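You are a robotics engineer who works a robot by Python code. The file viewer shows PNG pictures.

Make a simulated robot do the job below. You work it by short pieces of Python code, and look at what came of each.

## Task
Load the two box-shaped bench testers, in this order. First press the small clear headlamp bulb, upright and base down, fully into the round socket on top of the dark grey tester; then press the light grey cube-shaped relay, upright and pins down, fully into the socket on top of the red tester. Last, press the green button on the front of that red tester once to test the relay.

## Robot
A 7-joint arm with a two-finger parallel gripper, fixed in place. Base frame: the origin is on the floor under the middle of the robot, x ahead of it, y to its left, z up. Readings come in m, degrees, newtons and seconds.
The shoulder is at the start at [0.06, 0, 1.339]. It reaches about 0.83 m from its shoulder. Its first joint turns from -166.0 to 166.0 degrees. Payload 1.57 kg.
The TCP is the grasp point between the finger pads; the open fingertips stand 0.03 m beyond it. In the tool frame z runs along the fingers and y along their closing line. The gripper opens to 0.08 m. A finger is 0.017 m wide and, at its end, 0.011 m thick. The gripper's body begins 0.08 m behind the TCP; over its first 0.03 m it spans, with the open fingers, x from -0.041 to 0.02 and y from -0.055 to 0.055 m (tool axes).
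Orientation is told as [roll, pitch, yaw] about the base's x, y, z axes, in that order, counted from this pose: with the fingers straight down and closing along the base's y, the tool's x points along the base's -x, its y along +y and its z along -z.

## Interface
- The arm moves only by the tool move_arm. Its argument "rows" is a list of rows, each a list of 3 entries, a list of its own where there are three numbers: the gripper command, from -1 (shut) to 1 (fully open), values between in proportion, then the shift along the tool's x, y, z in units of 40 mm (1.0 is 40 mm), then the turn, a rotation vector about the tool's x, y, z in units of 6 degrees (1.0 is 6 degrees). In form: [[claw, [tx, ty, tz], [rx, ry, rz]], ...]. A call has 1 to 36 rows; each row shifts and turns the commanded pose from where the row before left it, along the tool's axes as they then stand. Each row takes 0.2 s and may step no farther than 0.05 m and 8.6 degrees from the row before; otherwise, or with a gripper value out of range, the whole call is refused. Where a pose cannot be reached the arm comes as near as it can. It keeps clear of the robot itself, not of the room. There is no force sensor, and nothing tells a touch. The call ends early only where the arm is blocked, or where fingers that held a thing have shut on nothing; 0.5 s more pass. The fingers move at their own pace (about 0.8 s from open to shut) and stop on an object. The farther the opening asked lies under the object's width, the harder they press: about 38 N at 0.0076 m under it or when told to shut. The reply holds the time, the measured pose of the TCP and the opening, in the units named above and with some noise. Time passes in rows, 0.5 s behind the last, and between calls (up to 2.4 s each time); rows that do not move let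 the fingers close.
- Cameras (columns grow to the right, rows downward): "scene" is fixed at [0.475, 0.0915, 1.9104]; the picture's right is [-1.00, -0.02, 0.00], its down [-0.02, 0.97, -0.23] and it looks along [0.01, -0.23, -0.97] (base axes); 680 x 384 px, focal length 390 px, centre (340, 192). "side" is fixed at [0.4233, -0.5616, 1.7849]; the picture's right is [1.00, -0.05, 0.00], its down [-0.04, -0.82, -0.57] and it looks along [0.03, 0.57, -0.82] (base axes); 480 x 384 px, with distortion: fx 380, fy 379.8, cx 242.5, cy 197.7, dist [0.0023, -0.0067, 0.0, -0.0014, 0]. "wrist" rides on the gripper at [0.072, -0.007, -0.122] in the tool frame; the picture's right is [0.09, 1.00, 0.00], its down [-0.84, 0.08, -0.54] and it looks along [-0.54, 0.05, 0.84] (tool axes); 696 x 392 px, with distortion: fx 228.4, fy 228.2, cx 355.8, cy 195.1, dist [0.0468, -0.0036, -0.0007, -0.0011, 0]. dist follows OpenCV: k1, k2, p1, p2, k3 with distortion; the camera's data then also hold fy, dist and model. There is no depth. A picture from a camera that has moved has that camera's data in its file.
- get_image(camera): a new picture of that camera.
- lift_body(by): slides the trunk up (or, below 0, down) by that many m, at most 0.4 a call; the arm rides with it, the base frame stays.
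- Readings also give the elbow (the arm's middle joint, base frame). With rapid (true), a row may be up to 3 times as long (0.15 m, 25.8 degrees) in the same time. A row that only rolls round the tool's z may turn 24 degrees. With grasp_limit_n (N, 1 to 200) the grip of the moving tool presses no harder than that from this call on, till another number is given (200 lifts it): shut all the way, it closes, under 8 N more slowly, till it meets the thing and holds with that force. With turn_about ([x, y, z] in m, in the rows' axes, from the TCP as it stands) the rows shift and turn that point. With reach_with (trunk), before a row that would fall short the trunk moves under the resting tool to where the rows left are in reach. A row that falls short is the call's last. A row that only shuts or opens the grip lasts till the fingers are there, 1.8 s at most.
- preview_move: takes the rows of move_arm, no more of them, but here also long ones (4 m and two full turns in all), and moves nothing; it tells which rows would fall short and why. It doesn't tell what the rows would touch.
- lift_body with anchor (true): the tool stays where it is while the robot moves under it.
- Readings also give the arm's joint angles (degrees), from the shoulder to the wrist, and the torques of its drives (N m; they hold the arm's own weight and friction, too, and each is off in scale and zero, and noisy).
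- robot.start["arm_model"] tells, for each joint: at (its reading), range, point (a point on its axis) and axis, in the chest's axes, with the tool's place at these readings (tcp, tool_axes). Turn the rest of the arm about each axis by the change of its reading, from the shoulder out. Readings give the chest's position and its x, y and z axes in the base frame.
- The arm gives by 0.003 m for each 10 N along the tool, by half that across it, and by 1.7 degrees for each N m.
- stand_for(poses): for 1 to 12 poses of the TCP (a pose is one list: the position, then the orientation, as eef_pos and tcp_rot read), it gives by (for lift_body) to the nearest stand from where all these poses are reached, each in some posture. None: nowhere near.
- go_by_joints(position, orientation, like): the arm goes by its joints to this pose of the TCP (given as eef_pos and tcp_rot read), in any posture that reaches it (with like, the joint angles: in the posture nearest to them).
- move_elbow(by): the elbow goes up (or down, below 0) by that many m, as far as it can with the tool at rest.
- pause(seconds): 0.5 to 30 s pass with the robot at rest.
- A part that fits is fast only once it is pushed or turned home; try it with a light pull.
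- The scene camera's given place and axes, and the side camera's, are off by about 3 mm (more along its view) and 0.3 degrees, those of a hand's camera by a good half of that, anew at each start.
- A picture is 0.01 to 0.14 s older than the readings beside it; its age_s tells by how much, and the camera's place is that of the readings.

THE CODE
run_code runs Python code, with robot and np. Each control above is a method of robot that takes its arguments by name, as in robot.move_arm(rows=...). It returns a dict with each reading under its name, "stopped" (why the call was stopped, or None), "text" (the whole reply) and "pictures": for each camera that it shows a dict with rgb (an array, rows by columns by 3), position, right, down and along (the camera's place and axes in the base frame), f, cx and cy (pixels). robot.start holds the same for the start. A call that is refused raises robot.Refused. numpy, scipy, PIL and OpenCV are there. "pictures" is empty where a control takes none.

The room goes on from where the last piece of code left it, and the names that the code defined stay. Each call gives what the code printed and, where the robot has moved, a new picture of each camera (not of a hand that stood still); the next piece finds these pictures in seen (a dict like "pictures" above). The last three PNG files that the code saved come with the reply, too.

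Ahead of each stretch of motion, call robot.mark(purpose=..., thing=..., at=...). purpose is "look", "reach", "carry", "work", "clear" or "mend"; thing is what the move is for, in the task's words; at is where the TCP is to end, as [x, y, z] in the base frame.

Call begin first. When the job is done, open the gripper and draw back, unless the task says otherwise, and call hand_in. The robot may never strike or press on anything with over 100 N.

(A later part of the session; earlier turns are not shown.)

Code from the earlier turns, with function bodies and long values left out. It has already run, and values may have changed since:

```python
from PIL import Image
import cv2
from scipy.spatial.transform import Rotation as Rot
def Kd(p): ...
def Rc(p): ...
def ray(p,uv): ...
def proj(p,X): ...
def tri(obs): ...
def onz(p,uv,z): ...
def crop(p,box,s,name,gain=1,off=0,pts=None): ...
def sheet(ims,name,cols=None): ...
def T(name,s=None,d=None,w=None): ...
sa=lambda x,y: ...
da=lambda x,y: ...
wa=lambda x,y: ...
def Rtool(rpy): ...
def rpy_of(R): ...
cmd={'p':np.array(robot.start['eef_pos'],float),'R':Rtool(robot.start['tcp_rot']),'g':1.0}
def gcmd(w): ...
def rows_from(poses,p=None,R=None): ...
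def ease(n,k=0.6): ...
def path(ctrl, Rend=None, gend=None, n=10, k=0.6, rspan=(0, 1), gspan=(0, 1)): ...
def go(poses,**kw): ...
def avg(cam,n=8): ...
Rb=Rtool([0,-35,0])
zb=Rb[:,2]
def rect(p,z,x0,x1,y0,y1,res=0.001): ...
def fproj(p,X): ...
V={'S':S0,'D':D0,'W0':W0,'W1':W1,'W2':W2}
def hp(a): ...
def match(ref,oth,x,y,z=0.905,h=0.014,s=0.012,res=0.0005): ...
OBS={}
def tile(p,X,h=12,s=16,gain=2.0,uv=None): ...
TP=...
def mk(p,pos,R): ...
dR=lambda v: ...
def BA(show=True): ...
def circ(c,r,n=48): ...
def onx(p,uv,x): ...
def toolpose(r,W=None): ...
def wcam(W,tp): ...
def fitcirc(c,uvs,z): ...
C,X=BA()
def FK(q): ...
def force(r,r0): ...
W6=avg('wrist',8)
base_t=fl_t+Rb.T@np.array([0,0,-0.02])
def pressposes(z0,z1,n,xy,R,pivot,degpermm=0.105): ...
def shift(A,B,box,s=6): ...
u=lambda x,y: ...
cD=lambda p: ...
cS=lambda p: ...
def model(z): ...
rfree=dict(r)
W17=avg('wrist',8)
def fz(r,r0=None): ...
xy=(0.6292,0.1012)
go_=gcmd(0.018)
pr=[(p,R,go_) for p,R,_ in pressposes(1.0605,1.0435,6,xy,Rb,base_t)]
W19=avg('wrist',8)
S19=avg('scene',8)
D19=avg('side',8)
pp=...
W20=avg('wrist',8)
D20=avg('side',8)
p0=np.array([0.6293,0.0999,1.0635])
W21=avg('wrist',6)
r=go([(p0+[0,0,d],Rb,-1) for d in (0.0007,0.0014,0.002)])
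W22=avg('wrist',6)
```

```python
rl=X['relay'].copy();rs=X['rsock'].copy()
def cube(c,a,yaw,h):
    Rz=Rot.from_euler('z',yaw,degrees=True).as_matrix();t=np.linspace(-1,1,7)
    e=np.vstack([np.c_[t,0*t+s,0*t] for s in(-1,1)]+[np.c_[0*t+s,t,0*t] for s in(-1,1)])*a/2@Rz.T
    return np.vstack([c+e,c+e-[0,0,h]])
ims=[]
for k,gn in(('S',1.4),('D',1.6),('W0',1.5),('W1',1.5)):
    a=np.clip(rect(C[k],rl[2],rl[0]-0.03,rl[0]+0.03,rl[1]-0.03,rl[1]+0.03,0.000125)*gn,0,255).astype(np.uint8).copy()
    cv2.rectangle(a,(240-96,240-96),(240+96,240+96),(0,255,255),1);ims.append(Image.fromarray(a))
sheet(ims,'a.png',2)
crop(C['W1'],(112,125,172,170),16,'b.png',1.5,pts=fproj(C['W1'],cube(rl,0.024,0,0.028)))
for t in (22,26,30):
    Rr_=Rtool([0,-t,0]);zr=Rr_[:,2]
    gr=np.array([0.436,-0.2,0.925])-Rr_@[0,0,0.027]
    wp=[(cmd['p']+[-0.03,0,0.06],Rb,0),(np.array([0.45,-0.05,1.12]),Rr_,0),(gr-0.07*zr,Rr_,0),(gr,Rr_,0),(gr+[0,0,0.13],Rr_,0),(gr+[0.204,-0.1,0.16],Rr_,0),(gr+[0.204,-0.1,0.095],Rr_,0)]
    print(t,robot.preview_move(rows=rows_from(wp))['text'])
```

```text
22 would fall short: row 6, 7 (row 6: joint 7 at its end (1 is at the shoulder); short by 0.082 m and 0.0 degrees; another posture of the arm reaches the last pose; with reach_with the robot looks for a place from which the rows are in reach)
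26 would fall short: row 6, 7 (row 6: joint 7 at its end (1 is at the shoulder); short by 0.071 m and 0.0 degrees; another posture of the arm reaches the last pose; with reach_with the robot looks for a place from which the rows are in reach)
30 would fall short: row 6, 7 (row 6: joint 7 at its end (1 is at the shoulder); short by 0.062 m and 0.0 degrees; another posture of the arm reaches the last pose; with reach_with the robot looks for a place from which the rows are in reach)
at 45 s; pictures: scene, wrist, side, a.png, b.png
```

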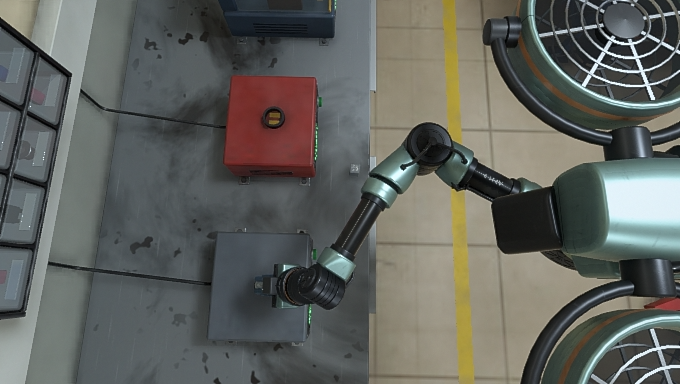

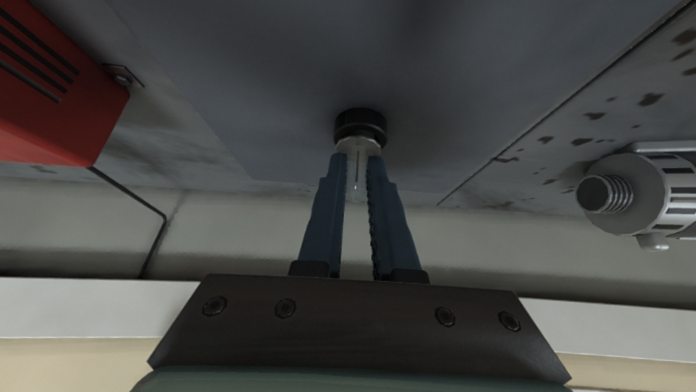

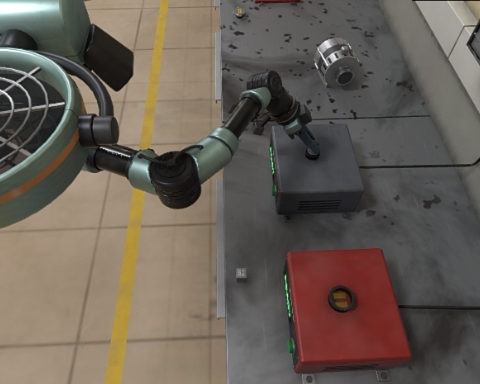

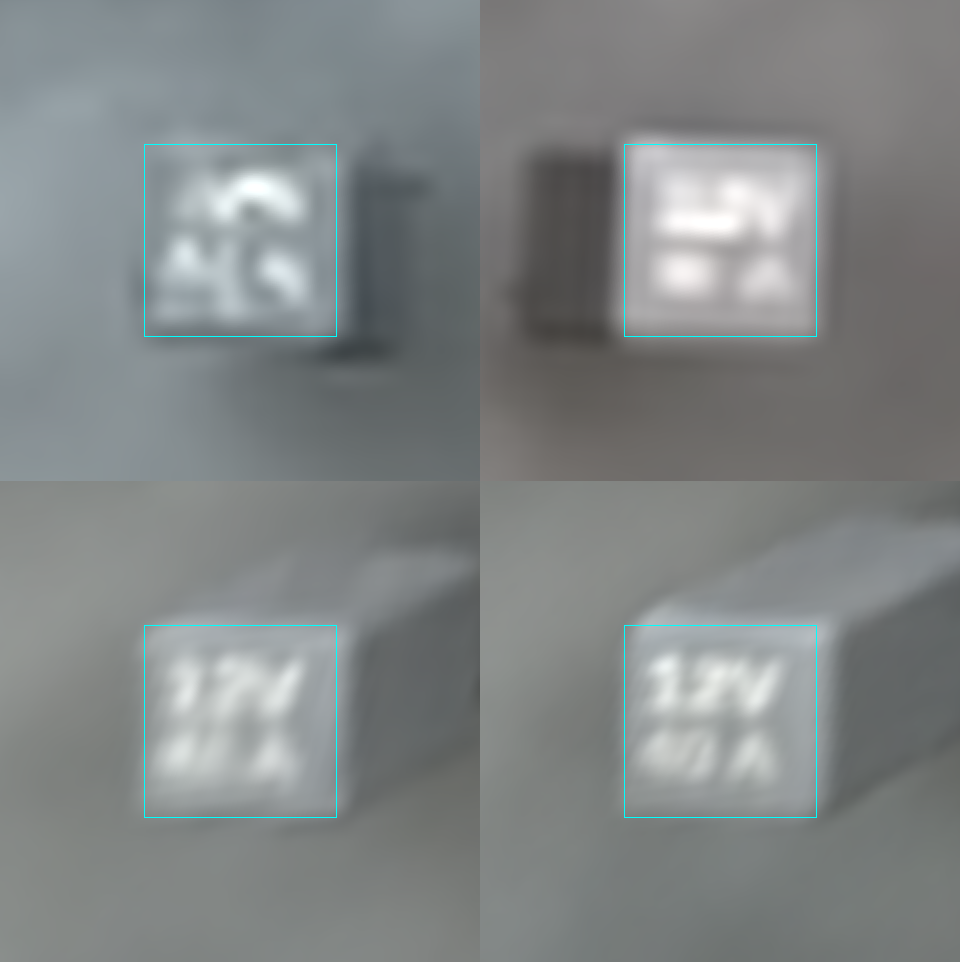

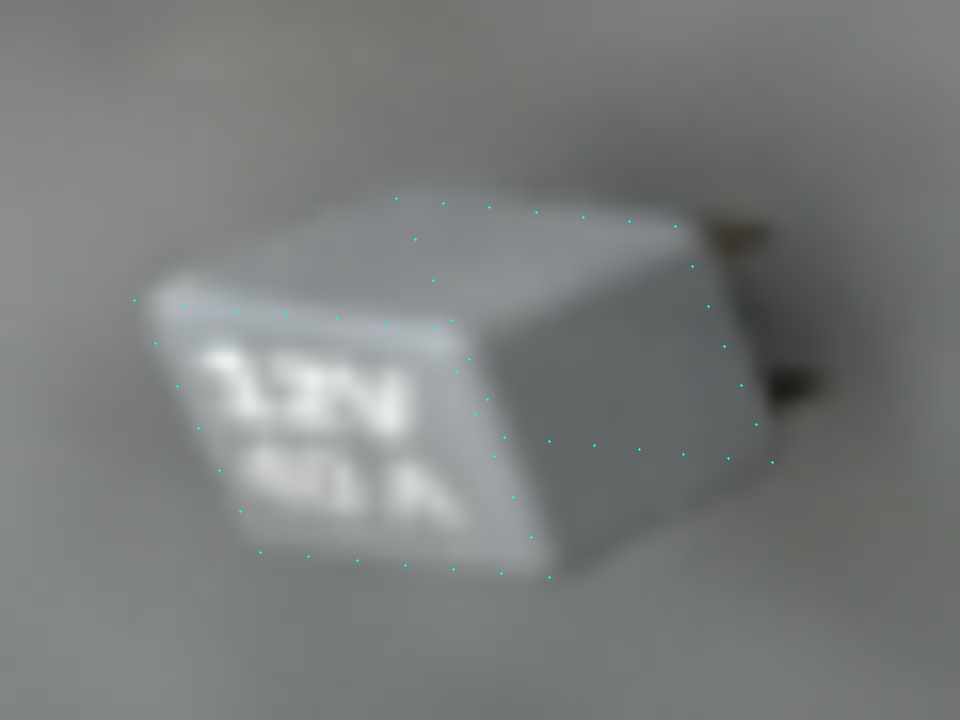

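```python
def Rflip(t,roll=180,yaw=0): return Rtool([0,-t,yaw])@Rot.from_euler('z',roll,degrees=True).as_matrix()
for t in (22,25,28,31):
    Rr_=Rflip(t);zr=Rr_[:,2]
    gr=np.array([0.436,-0.2,0.925])-Rr_@[0,0,0.027]
    Rp=Rflip(60);bt=np.array([0.5284,-0.3755,0.957])-Rp@[0.0085,0,0.03]
    wp=[(cmd['p']+[-0.03,0,0.06],Rb,0),(np.array([0.48,-0.05,1.12]),Rflip(30,90),0),(gr-0.07*zr,Rr_,0),(gr,Rr_,0),(gr+[0,0,0.13],Rr_,0),(gr+[0.204,-0.1,0.16],Rr_,0),(gr+[0.204,-0.1,0.09],Rr_,0),
        (gr+[0.17,-0.1,0.17],Rr_,0),(bt+[-0.06,0,0.12],Rflip(45),0),(bt+[-0.04,0,0],Rp,0),(bt+[0.012,0,0],Rp,0)]
    print(t,robot.preview_move(rows=rows_from(wp))['text'])
```

```text
22 every row is in reach
25 every row is in reach
28 every row is in reach
31 every row is in reach
at 45 s; pictures: scene, wrist, side
```

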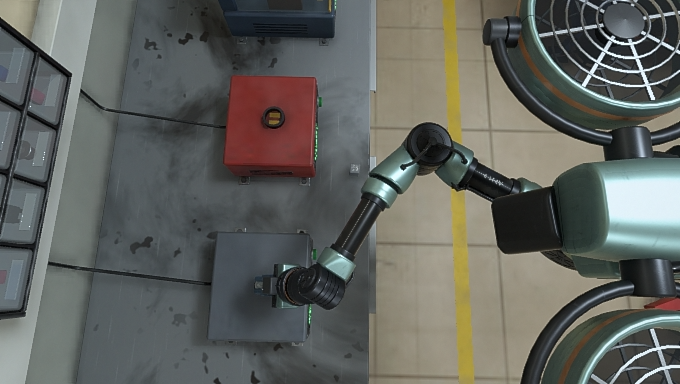

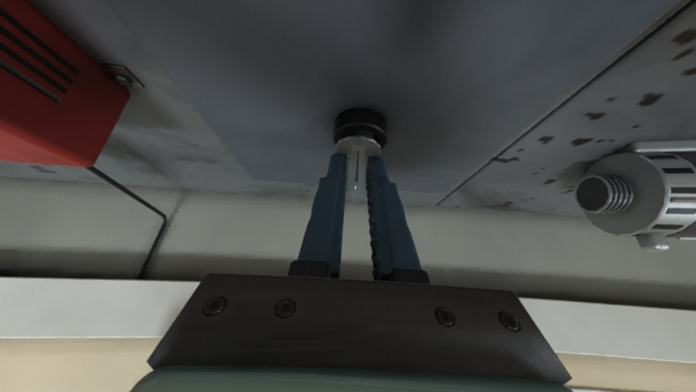

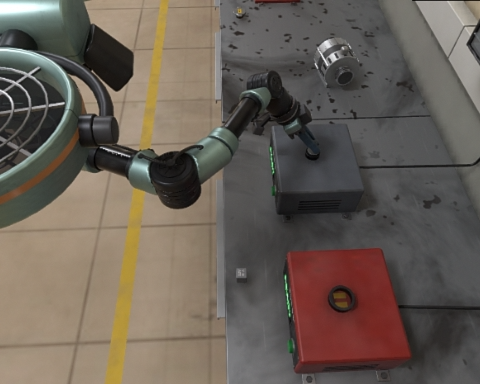

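```python
robot.mark(purpose='work',thing='headlamp bulb: lift clear and press fully home',at=[0.629,0.100,1.062])
xy=(0.6286,0.1009)
pp=[(np.array([*xy,z]),Rb,-1) for z in (1.073,1.089,1.101,1.102,1.093,1.080,1.070,1.0655,1.0640)]
pr=pressposes(1.0640,1.0495,5,xy,Rb,base_t);pp+=pr+[pr[-1]]*2
r=go(pp,grasp_limit_n=18);force(r,rfree)
W23=avg('wrist',8);S23=avg('scene',8);D23=avg('side',8)
print('socket',shift(W6,W23,(330,105,390,130),s=10),'bulb',shift(W6,W23,(354,148,362,158)))
sheet([crop(W23,(315,95,400,200),6,None,2),crop(D23,(298,132,330,164),19,None,2.3,pts=fproj(C['D'],model(1.029))),crop(S23,(245,269,277,301),19,None,2,pts=fproj(C['S'],model(1.029)))],'b.png',3)
```

```text
t: 48.5
eef_pos: [0.6304, 0.0994, 1.0592]
tcp_rot: [0.3, -35.1, -0.1]
finger_gap: 0.0128
joint angles: [34.4, 93.3, -89.0, 93.6, -117.3, 73.4, -116.4]
joint torques: [-1.46, 2.11, -1.06, -0.26, 1.73, 0.5, -0.01]
elbow: [0.3251, -0.1431, 1.2356]
joints allow a turn about the tool's z of: [320.0, -60.0]
trunk travel left (down, up): [-0.594, 0.396]
chest position: [-0.0007, 0.0002, 1.2207]
chest axes: [[1.0, 0.0, 0.0022], [0.0, 1.0, 0.0005], [-0.0022, -0.0005, 1.0]]
stopped None cmd [0.63   0.1009 1.0497] [  0.     -33.4775   0.    ] err mm [ 0.4304 -1.5     9.454 ]
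force on world [  2.5   2.3 -20.5] FK [0.6321 0.0997 1.0598]
socket [0.3 1.1] bulb [0.  0.4]
at 49 s; pictures: scene, wrist, side, b.png
```

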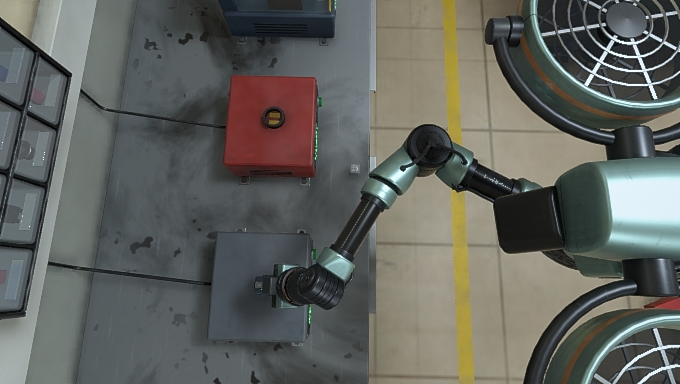

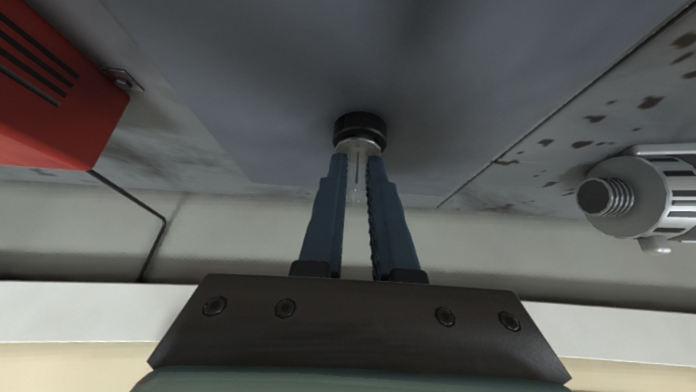

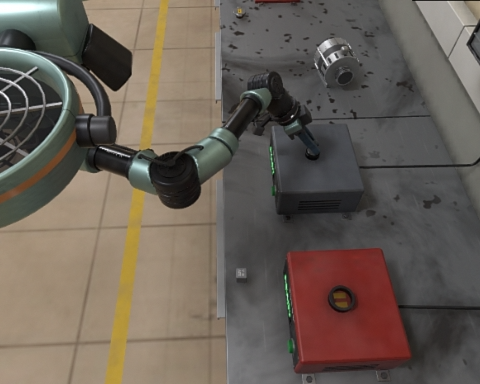

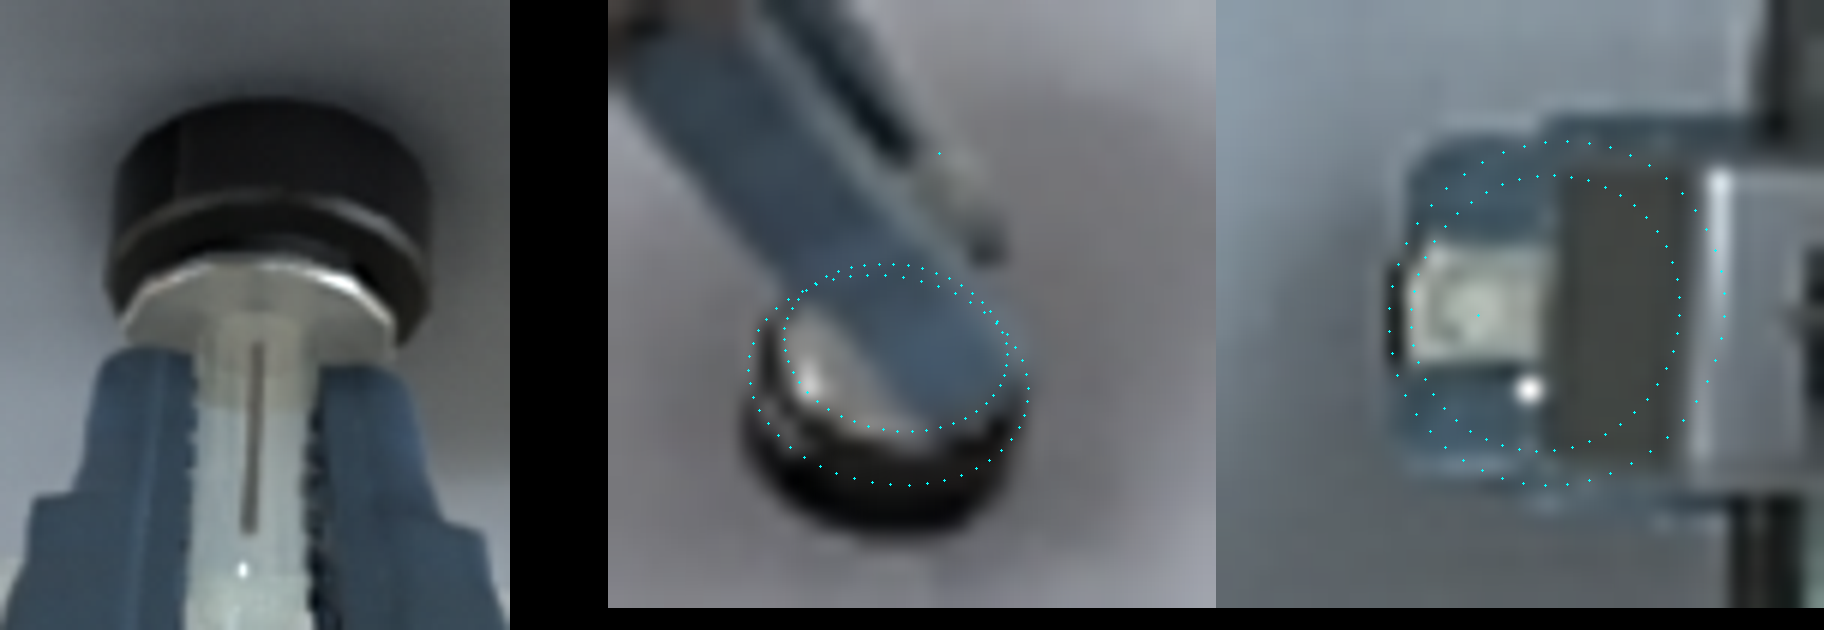

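```python
p0=np.array([0.6290,0.1007,1.0615]);g50=gcmd(0.05)
back=p0-0.055*zb+[0,0,0.012]
tr=24;Rr_=Rflip(tr);zr=Rr_[:,2]
gr=np.array([0.4363,-0.1997,0.931])-0.021*zr
prer=gr-0.06*zr
robot.mark(purpose='clear',thing='headlamp bulb',at=back.tolist())
pp=path([p0],Rb,n=3,k=0.3)+[(p0,Rb,gcmd(0.03)),(p0-0.006*zb+[0,0,0.002],Rb,gcmd(0.04)),(p0-0.026*zb+[0,0,0.007],Rb,g50),(back,Rb,g50)]
r=go(pp)
W24=avg('wrist',6)
n=23
pq=path([back+[-0.05,-0.01,0.06],prer-0.16*zr+[0.03,0.02,0],prer],n=n,k=0.6)
sr=np.cumsum([0.6]+[1]*(n-3)+[0.8,0.4]);sr/=sr[-1]
pp=[(p,Rflip(35+(tr-35)*s,180*s),g50) for (p,_,_),s in zip(pq,sr)]
print(np.array([p for p,_,_ in pp])[::2],max(np.linalg.norm(x[2]) for x in rows_from(pp))*6)
pv=robot.preview_move(rows=rows_from(pp))['text'];print(pv)
assert 'every row' in pv
robot.mark(purpose='reach',thing='relay',at=gr.tolist())
r=go(pp)
W25=avg('wrist',10);S25=avg('scene',8);D25=avg('side',8)
tp25=toolpose(r,W25);c25=wcam(W25,tp25)
q=fproj(c25,rl)[0];bx=(int(q[0])-40,int(q[1])-40,int(q[0])+40,int(q[1])+40);print(bx)
crop(c25,bx,12,'a.png',1.6,pts=fproj(c25,cube(rl,0.026,0,0.028)))
sheet([crop(W24,(315,60,400,165),6,None,2),crop(D25,(298,132,330,164),19,None,2.3,pts=fproj(C['D'],model(1.029))),crop(S25,(245,269,277,301),19,None,2,pts=fproj(C['S'],model(1.029)))],'b.png',3)
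```

```text
t: 50.6
eef_pos: [0.5974, 0.1004, 1.1173]
tcp_rot: [0.0, -35.4, 0.1]
finger_gap: 0.0497
joint angles: [37.6, 98.2, -82.7, 101.2, -112.6, 80.2, -114.3]
joint torques: [-1.0, 10.21, 5.76, -1.2, -0.54, -0.17, -0.07]
elbow: [0.3129, -0.1569, 1.2639]
joints allow a turn about the tool's z of: [320.0, -60.0]
trunk travel left (down, up): [-0.594, 0.396]
chest position: [-0.0, -0.0006, 1.2194]
chest axes: [[1.0, 0.0, 0.0], [0.0, 1.0, 0.0], [0.0, 0.0, 1.0]]
stopped None cmd [0.5975 0.1007 1.1186] [  0. -35.   0.] err mm [-0.0533 -0.3    -1.2534]
[[ 0.5914  0.0985  1.1249]
 [ 0.5729  0.0853  1.1371]
 [ 0.5491  0.0614  1.1452]
 [ 0.5225  0.0297  1.1483]
 [ 0.4948 -0.0072  1.1462]
 [ 0.4677 -0.047   1.1388]
 [ 0.4426 -0.0873  1.1257]
 [ 0.4215 -0.1256  1.1067]
 [ 0.4065 -0.1586  1.0818]
 [ 0.3994 -0.1825  1.0527]
 [ 0.3998 -0.1952  1.025 ]
 [ 0.4034 -0.1997  1.005 ]] 8.272257664356596
every row is in reach
t: 55.6
eef_pos: [0.4058, -0.2014, 1.0018]
tcp_rot: [-0.5, 24.3, -180.0]
finger_gap: 0.0497
joint angles: [98.1, 56.8, -74.0, 126.5, -117.5, 97.3, 15.5]
joint torques: [-1.15, 6.94, 4.46, 1.34, -0.16, -0.33, -0.04]
elbow: [0.0537, -0.2575, 1.0647]
joints allow a turn about the tool's z of: [170.0, -200.0]
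trunk travel left (down, up): [-0.594, 0.396]
chest position: [-0.0, -0.0006, 1.2192]
chest axes: [[1.0, 0.0, 0.0], [0.0, 1.0, 0.0], [0.0, 0.0, 1.0]]
stopped None cmd [ 0.4034 -0.1997  1.005 ] [  0.  24. 180.] err mm [ 2.4457 -1.7    -3.1972]
pose estimates [[ 0.4034 -0.1997  1.005 ]
 [ 0.4058 -0.2014  1.0018]
 [ 0.4052 -0.2017  1.0013]] [array([ -0.5,  24.3, 180. ]), array([ -0.5492,  24.3947, 179.985 ])]
(316, 102, 396, 182)
at 56 s; pictures: scene, wrist, side, a.png, b.png
```

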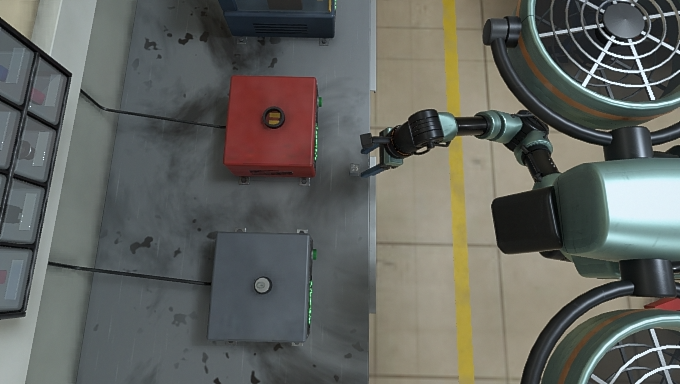

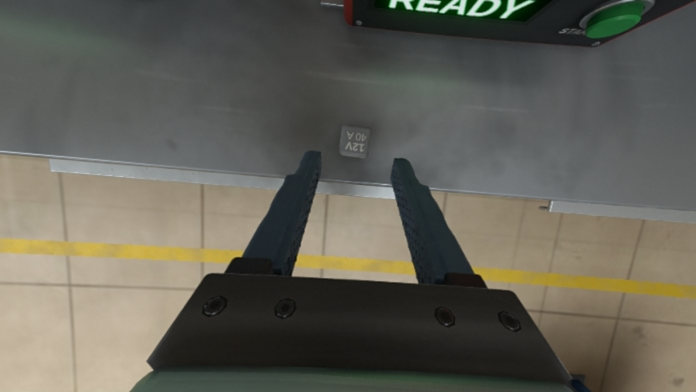

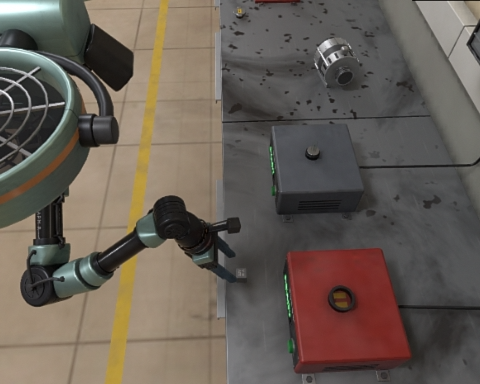

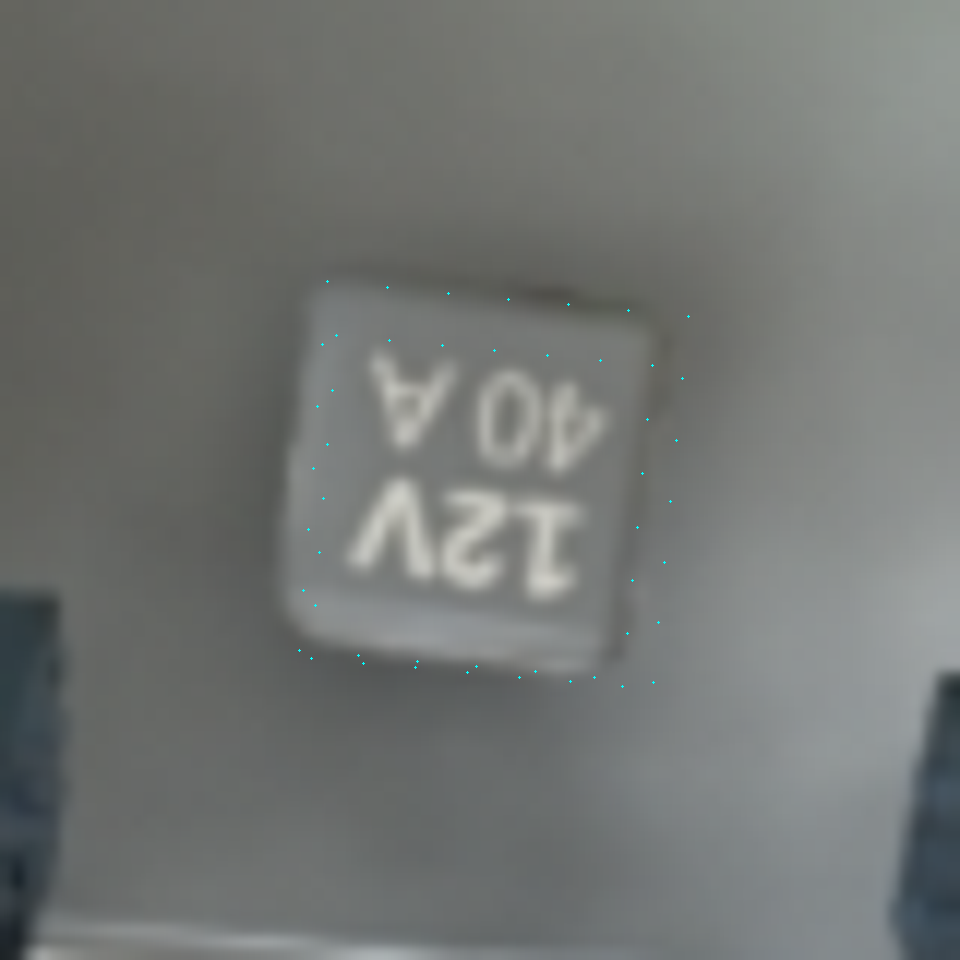

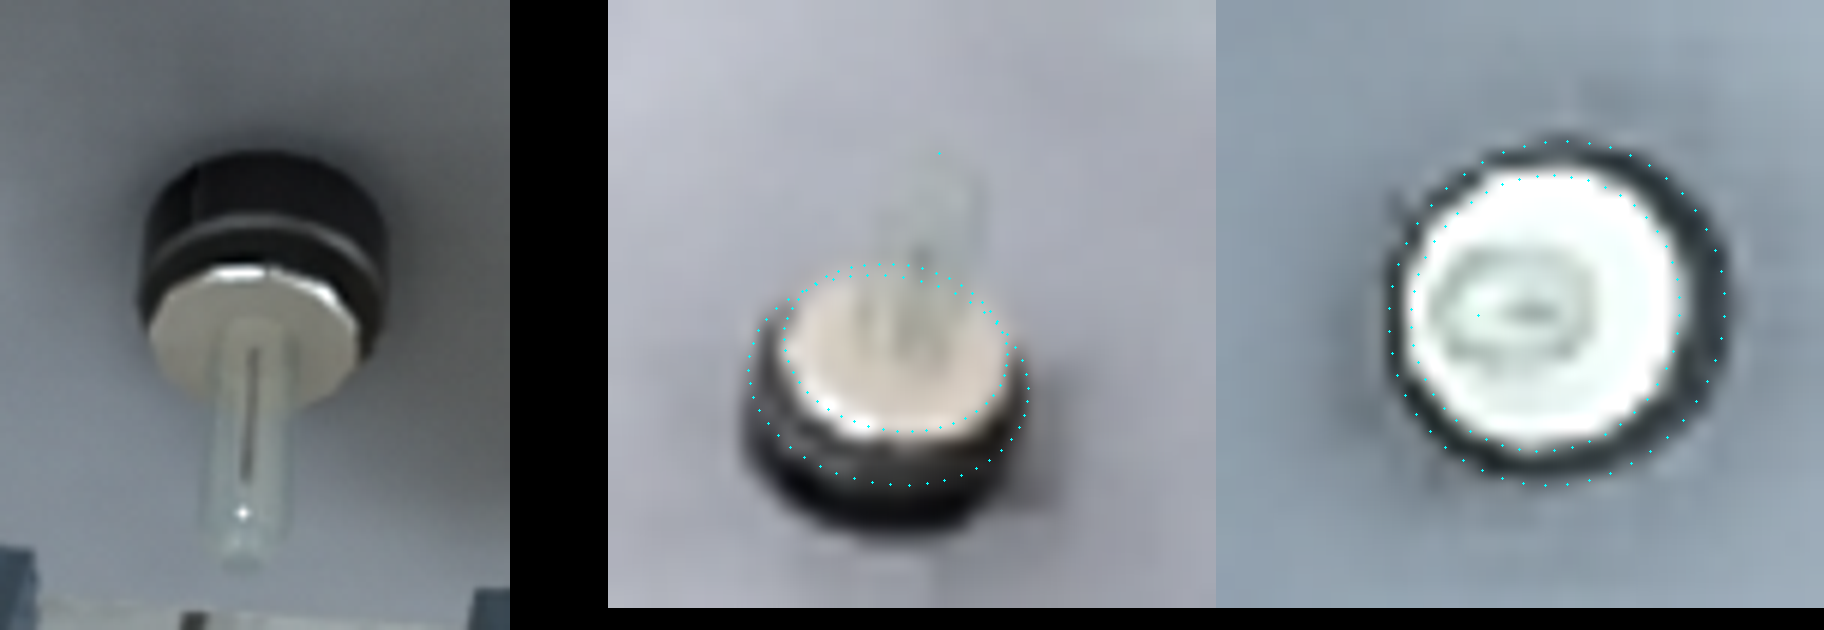

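```python
pf,Rf,_,_=FK(r['joint angles']);print(pf+np.array(r['chest position']),rpy_of(Rf))
cmd['p']=np.array([0.4055,-0.2015,1.0016]);cmd['R']=tp25[1]
V['W25']=W25;TP['W25']=(cmd['p'].copy(),tp25[1])
OBS['relay']['W25']=(316+467/12,102+475/12)
c25=wcam(W25,TP['W25']);print('relay from this view',onz(c25,OBS['relay']['W25'],0.9392))
C,X=BA();rl=X['relay'].copy()
a=np.clip(rect(C['W25'],rl[2],rl[0]-0.03,rl[0]+0.03,rl[1]-0.03,rl[1]+0.03,0.000075)*1.8,0,255).astype(np.uint8).copy()
cv2.rectangle(a,(400-170,400-170),(400+170,400+170),(0,255,255),1);Image.fromarray(a).save('a.png')
def vcirc(c,r,n=36):
    a=np.linspace(0,2*np.pi,n,endpoint=False);return np.array(c)+np.c_[0*a,r*np.cos(a),r*np.sin(a)]
b=X['rbtn'];P3=np.vstack([vcirc(b,0.014),vcirc(b+[0.011,0,0],0.019)])
sheet([crop(C['W25'],(570,0,670,60),9,None,1.6,pts=fproj(C['W25'],P3)),crop(C['W1'],(0,190,50,220),18,None,1.6,pts=fproj(C['W1'],P3))],'b.png')
```

```text
[ 0.4046 -0.2021  1.001 ] [ -0.4732  24.3061 179.9854]
relay from this view [ 0.4376 -0.1989  0.9392]
cost 19.488964948991942 S [-1.6494 -0.5565  0.5868  0.1436 -0.2111 -0.0096] D [-0.3924 -2.8222  1.1106  0.0709  0.0158  0.1087] mount [-1.4284 -0.0933  1.8044 -0.114   0.0872 -0.0217] bench 0.8989839950244883 1.1761361813273727 fing [-0.0035  0.8944 -0.7325]
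[[ 0.4704  0.1503 -0.1169  0.0407 -0.0612 -0.0667]
 [ 0.0787 -0.1617  0.0852 -0.0581  0.0724  0.0515]
 [-0.2932 -0.2775 -0.1443 -0.0795  0.0421 -0.0087]
 [ 0.1581  0.5081  0.2369  0.0665 -0.0266  0.0292]
 [-0.0931  0.2136 -0.0824  0.0079  0.0175 -0.0169]
 [-0.2199 -0.2796 -0.0135 -0.0119  0.0098 -0.0057]]
bolt1 [ 0.7309 -0.1688  0.9101] [1.2 0.7 1.3] {'S': [-0.0, 0.2], 'W2': [-0.2, 0.0], 'W3': [0.1, -0.0]}
bolt2 [ 0.7307 -0.032   0.91  ] [1.3 0.7 1.3] {'D': [0.3, -0.1], 'W2': [-0.0, -0.3], 'W3': [0.0, 0.1]}
bolt3 [ 0.5708 -0.1684  0.9099] [1.  0.8 1.3] {'S': [-0.1, 0.3], 'W0': [-0.1, -0.3], 'W1': [-0.1, 0.2]}
flange [ 0.7315 -0.0893  0.9195] [1.2 0.5 1.2] {'S': [0.1, -0.1], 'D': [-0.0, 0.2], 'W2': [0.2, 0.2], 'W3': [-0.1, -0.1]}
gsock [0.6406 0.1002 1.0221] [1.1 0.5 1.2] {'S': [-0.1, -0.1], 'D': [-0.2, 0.1], 'W0': [-0.0, 0.1], 'W5': [0.1, -0.0]}
rsock [ 0.6403 -0.3007  1.0232] [1.  0.8 1.3] {'S': [0.2, -0.3], 'D': [-0.3, 0.0], 'W0': [-0.2, 0.6], 'W1': [0.3, -0.1]}
relay [ 0.4371 -0.1994  0.939 ] [0.6 0.5 1.4] {'S': [0.2, -0.1], 'D': [0.1, -0.1], 'W0': [0.4, 0.1], 'W1': [-0.1, 0.0], 'W25': [0.1, 0.1]}
rbtn [ 0.5291 -0.3751  0.9564] [0.9 0.9 1.5] {'S': [-0.1, 0.1], 'D': [0.2, -0.0], 'W0': [0.1, -0.1], 'W1': [-0.1, -0.1]}
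at 56 s; pictures: a.png, b.png
```

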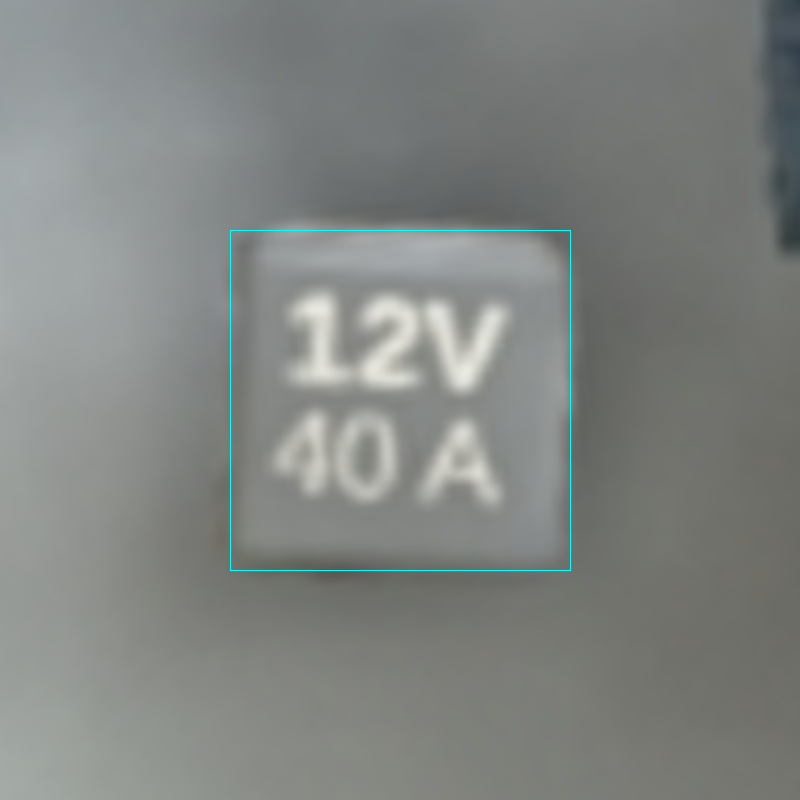

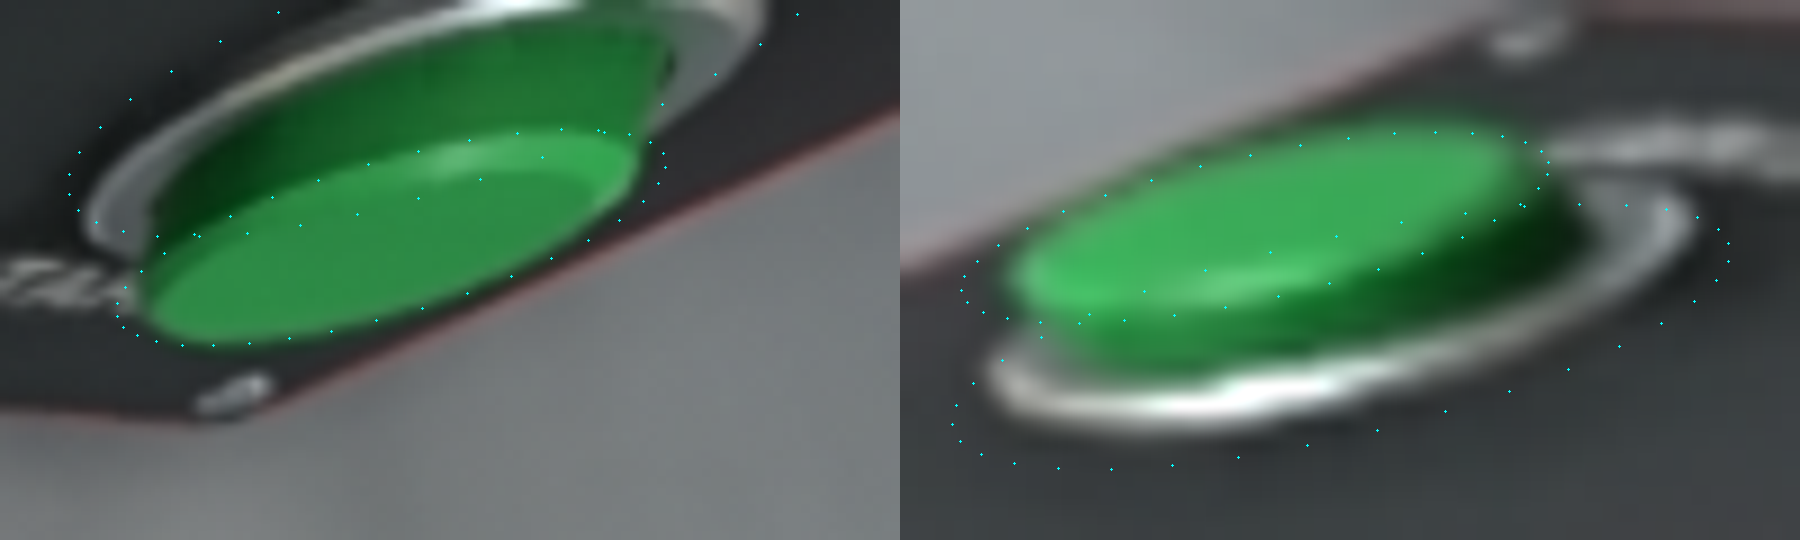

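```python
Rg=Rflip(tr,180,-2.0);zg=Rg[:,2]
gr=np.array([0.4373,-0.1991,0.931])-0.021*zg
robot.mark(purpose='reach',thing='relay',at=gr.tolist())
r=go(path([gr],Rg,gcmd(0.042),n=5,k=0.9))
W26=avg('wrist',6);tp26=toolpose(r,W26);c26=wcam(W26,tp26)
err=tp26[0]-gr
crop(c26,(305,115,405,215),8,'a.png',1.6,pts=fproj(c26,cube(rl,0.025,-2,0.028)))
if np.abs(err).max()<0.002:
    r=go([(gr,Rg,-1)],grasp_limit_n=32)
W27=avg('wrist',6);D27=avg('side',6)
sheet([crop(W27,(305,115,405,215),8,None,1.6),crop(D27,(215,245,265,295),16,None,1.8)],'b.png')
```

```text
t: 57.0
eef_pos: [0.4269, -0.1985, 0.9506]
tcp_rot: [0.5, 24.1, 178.1]
finger_gap: 0.0427
joint angles: [97.0, 53.0, -81.6, 122.2, -127.0, 91.8, 16.1]
joint torques: [-0.45, 6.64, 4.12, 2.28, -0.29, -0.42, -0.02]
elbow: [0.0576, -0.2458, 1.0433]
joints allow a turn about the tool's z of: [180.0, -210.0]
trunk travel left (down, up): [-0.594, 0.396]
chest position: [-0.0, -0.0005, 1.2192]
chest axes: [[1.0, 0.0, 0.0], [0.0, 1.0, -0.0001], [0.0, 0.0001, 1.0]]
stopped None cmd [ 0.4288 -0.1988  0.9502] [  0.  24. 178.] err mm [-1.8637  0.3019  0.4155]
pose estimates [[ 0.4288 -0.1988  0.9502]
 [ 0.4269 -0.1985  0.9506]
 [ 0.4278 -0.1987  0.9494]] [array([  0.5,  24.1, 178.1]), array([  0.4684,  24.0788, 177.9799])]
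t: 58.1
eef_pos: [0.4268, -0.1987, 0.9502]
tcp_rot: [0.5, 24.1, 178.1]
finger_gap: 0.0249
joint angles: [97.2, 53.1, -81.5, 122.3, -126.9, 91.9, 16.0]
joint torques: [-0.62, 6.63, 4.67, 2.39, -0.26, -0.43, -0.06]
elbow: [0.0596, -0.2454, 1.043]
joints allow a turn about the tool's z of: [180.0, -210.0]
trunk travel left (down, up): [-0.594, 0.396]
chest position: [-0.0, -0.0006, 1.2192]
chest axes: [[1.0, 0.0, 0.0], [0.0, 1.0, 0.0], [0.0, 0.0, 1.0]]
stopped None cmd [ 0.4288 -0.1988  0.9502] [  0.  24. 178.] err mm [-1.9637  0.1019  0.0155]
at 58 s; pictures: scene, wrist, side, a.png, b.png
```

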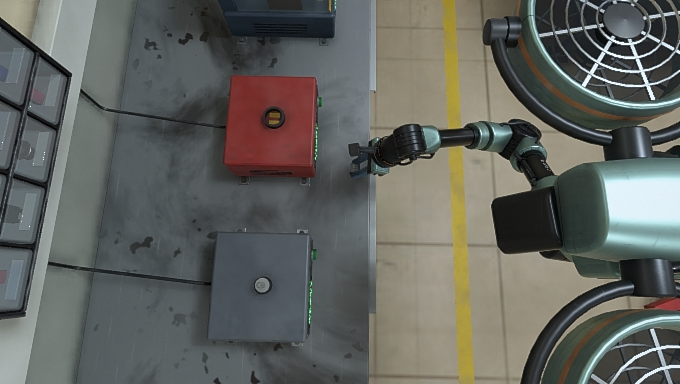

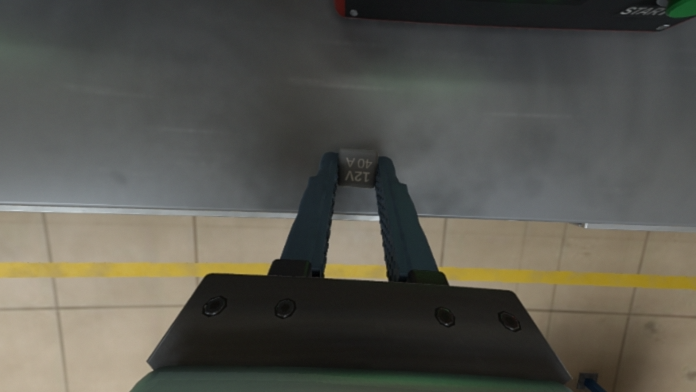

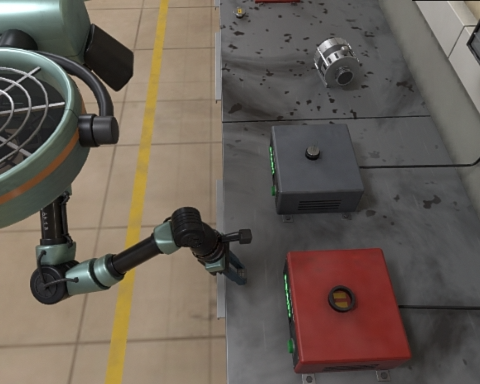

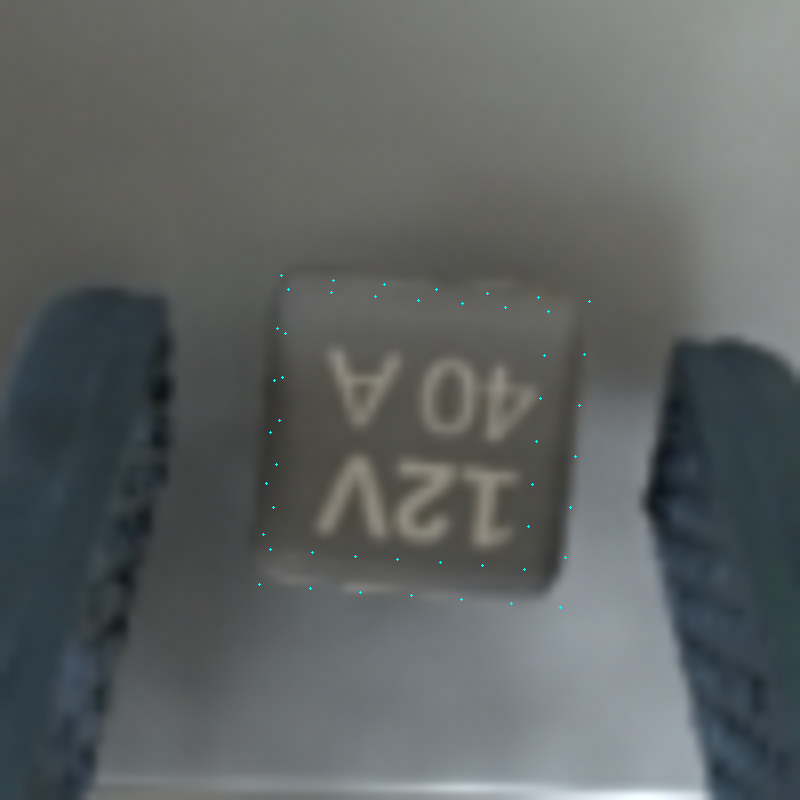

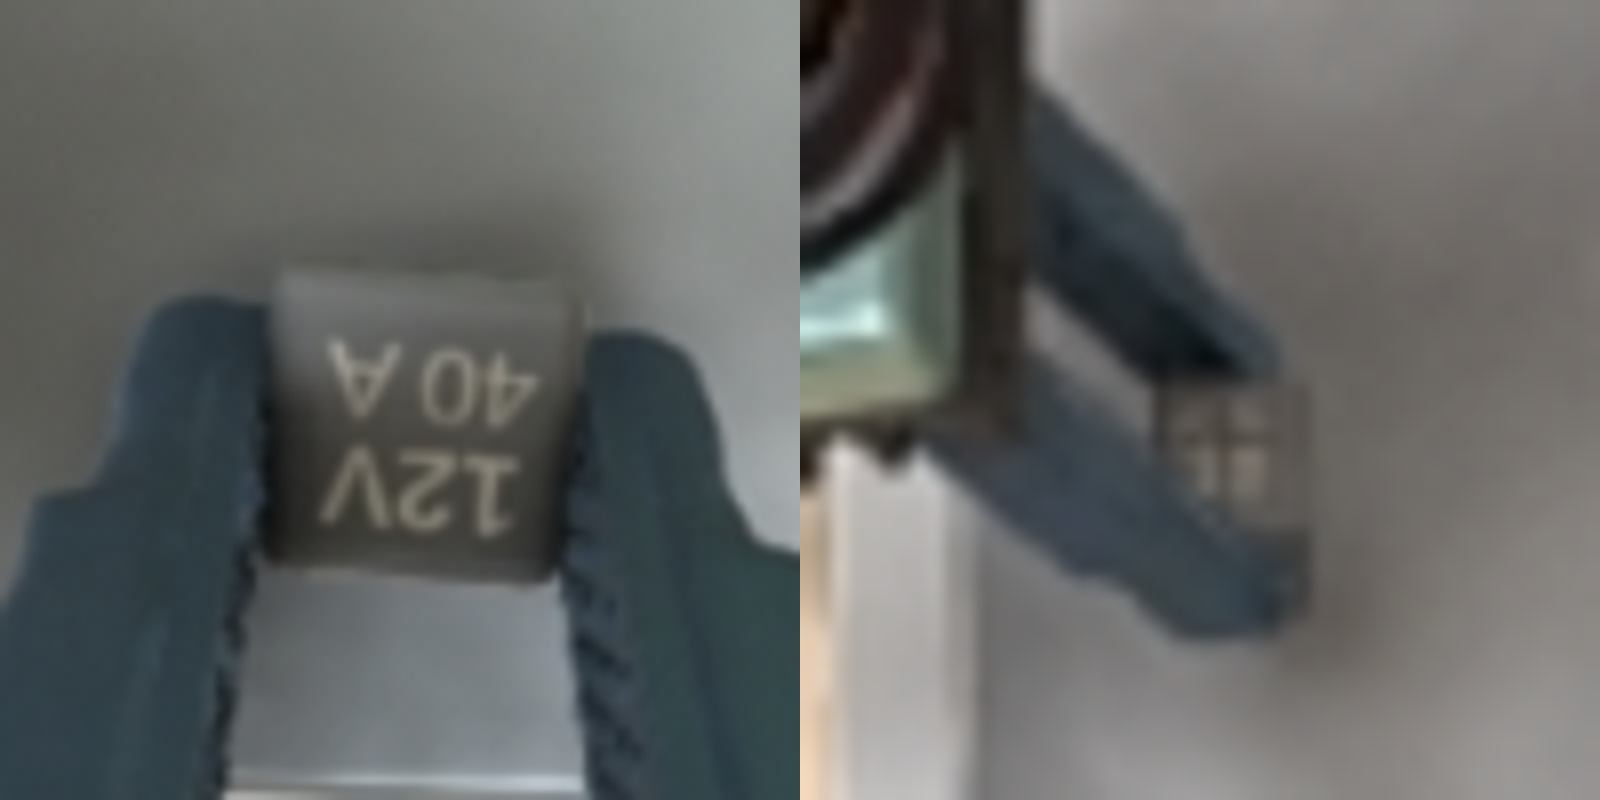

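```python
rs=X['rsock'].copy()
c27=wcam(W27,(np.array([0.427,-0.1987,0.9502]),Rtool(r['tcp_rot'])))
top=onz(c27,(305+422/8,115+425/8),rl[2]);rel_t=Rtool(r['tcp_rot']).T@(top-np.array([0.427,-0.1987,0.9502]));print(top,rel_t)
Rs=Rflip(tr,180,0)
hv=np.array([rs[0],rs[1],1.073])-Rs@rel_t+[0.001,0,0];print(hv)
pp=path([gr+[-0.005,0,0.14],[0.52,-0.25,1.16],hv+[-0.005,0,0.07],hv],Rs,n=13,k=0.8)
for p,R,_ in pp:print(p+R@rel_t-[0,0,0.04])
pv=robot.preview_move(rows=rows_from(pp+[(hv-[0,0,0.04],Rs,-1)]))['text'];print(pv)
assert 'every row' in pv and all(p[2]-0.051>1.03 for p,_,_ in pp if p[0]>0.49)
robot.mark(purpose='carry',thing='relay',at=(hv-[0,0,0.023]).tolist())
r=go(pp);rh2=r
W28=avg('wrist',10);S28=avg('scene',8);D28=avg('side',8)
tp28=toolpose(r,W28);c28=wcam(W28,tp28);top=tp28[0]+tp28[1]@rel_t;print(top)
P3=np.vstack([circ(rs,0.026),circ(rs,0.0205),cube(top,0.025,0,0.028)])
crop(c28,(305,110,410,215),10,'a.png',2,pts=fproj(c28,P3))
sheet([crop(D28,(320,265,370,320),16,None,1.8,pts=fproj(C['D'],P3)),crop(S28,(245,90,295,140),16,None,1.6,pts=fproj(C['S'],P3))],'b.png')
```

```text
[ 0.4378 -0.1992  0.939 ] [0.0053 0.     0.0147]
[ 0.6305 -0.3007  1.0842]
[ 0.4394 -0.1993  0.9094]
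[ 0.4402 -0.2001  0.9286]
[ 0.444  -0.2025  0.9545]
[ 0.4529 -0.2076  0.9846]
[ 0.4687 -0.2162  1.0156]
[ 0.4917 -0.2283  1.0435]
[ 0.5205 -0.243   1.0651]
[ 0.5524 -0.2591  1.0783]
[ 0.5843 -0.2748  1.082 ]
[ 0.6123 -0.2882  1.0755]
[ 0.6315 -0.297   1.0602]
[ 0.6396 -0.3003  1.0433]
[ 0.6413 -0.3007  1.033 ]
every row is in reach
t: 61.1
eef_pos: [0.63, -0.3012, 1.0834]
tcp_rot: [0.2, 24.0, -179.9]
finger_gap: 0.0249
joint angles: [54.0, 85.9, -63.0, 49.2, -107.9, 83.6, -8.9]
joint torques: [-0.84, 13.95, 4.15, 1.82, -0.11, -0.5, -0.03]
elbow: [0.2568, -0.2277, 1.2136]
joints allow a turn about the tool's z of: [180.0, -160.0]
trunk travel left (down, up): [-0.594, 0.396]
chest position: [-0.0, -0.0007, 1.219]
chest axes: [[1.0, 0.0, 0.0], [0.0, 1.0, 0.0001], [0.0, -0.0001, 1.0]]
stopped None cmd [ 0.6305 -0.3007  1.0842] [  0.  24. 180.] err mm [-0.4572 -0.5192 -0.838 ]
pose estimates [[ 0.6305 -0.3007  1.0842]
 [ 0.63   -0.3012  1.0834]
 [ 0.6313 -0.3025  1.0825]] [array([   0.2,   24. , -179.9]), array([   0.1121,   23.849 , -179.9648])]
[ 0.641  -0.301   1.0726]
at 61 s; pictures: scene, wrist, side, a.png, b.png
```

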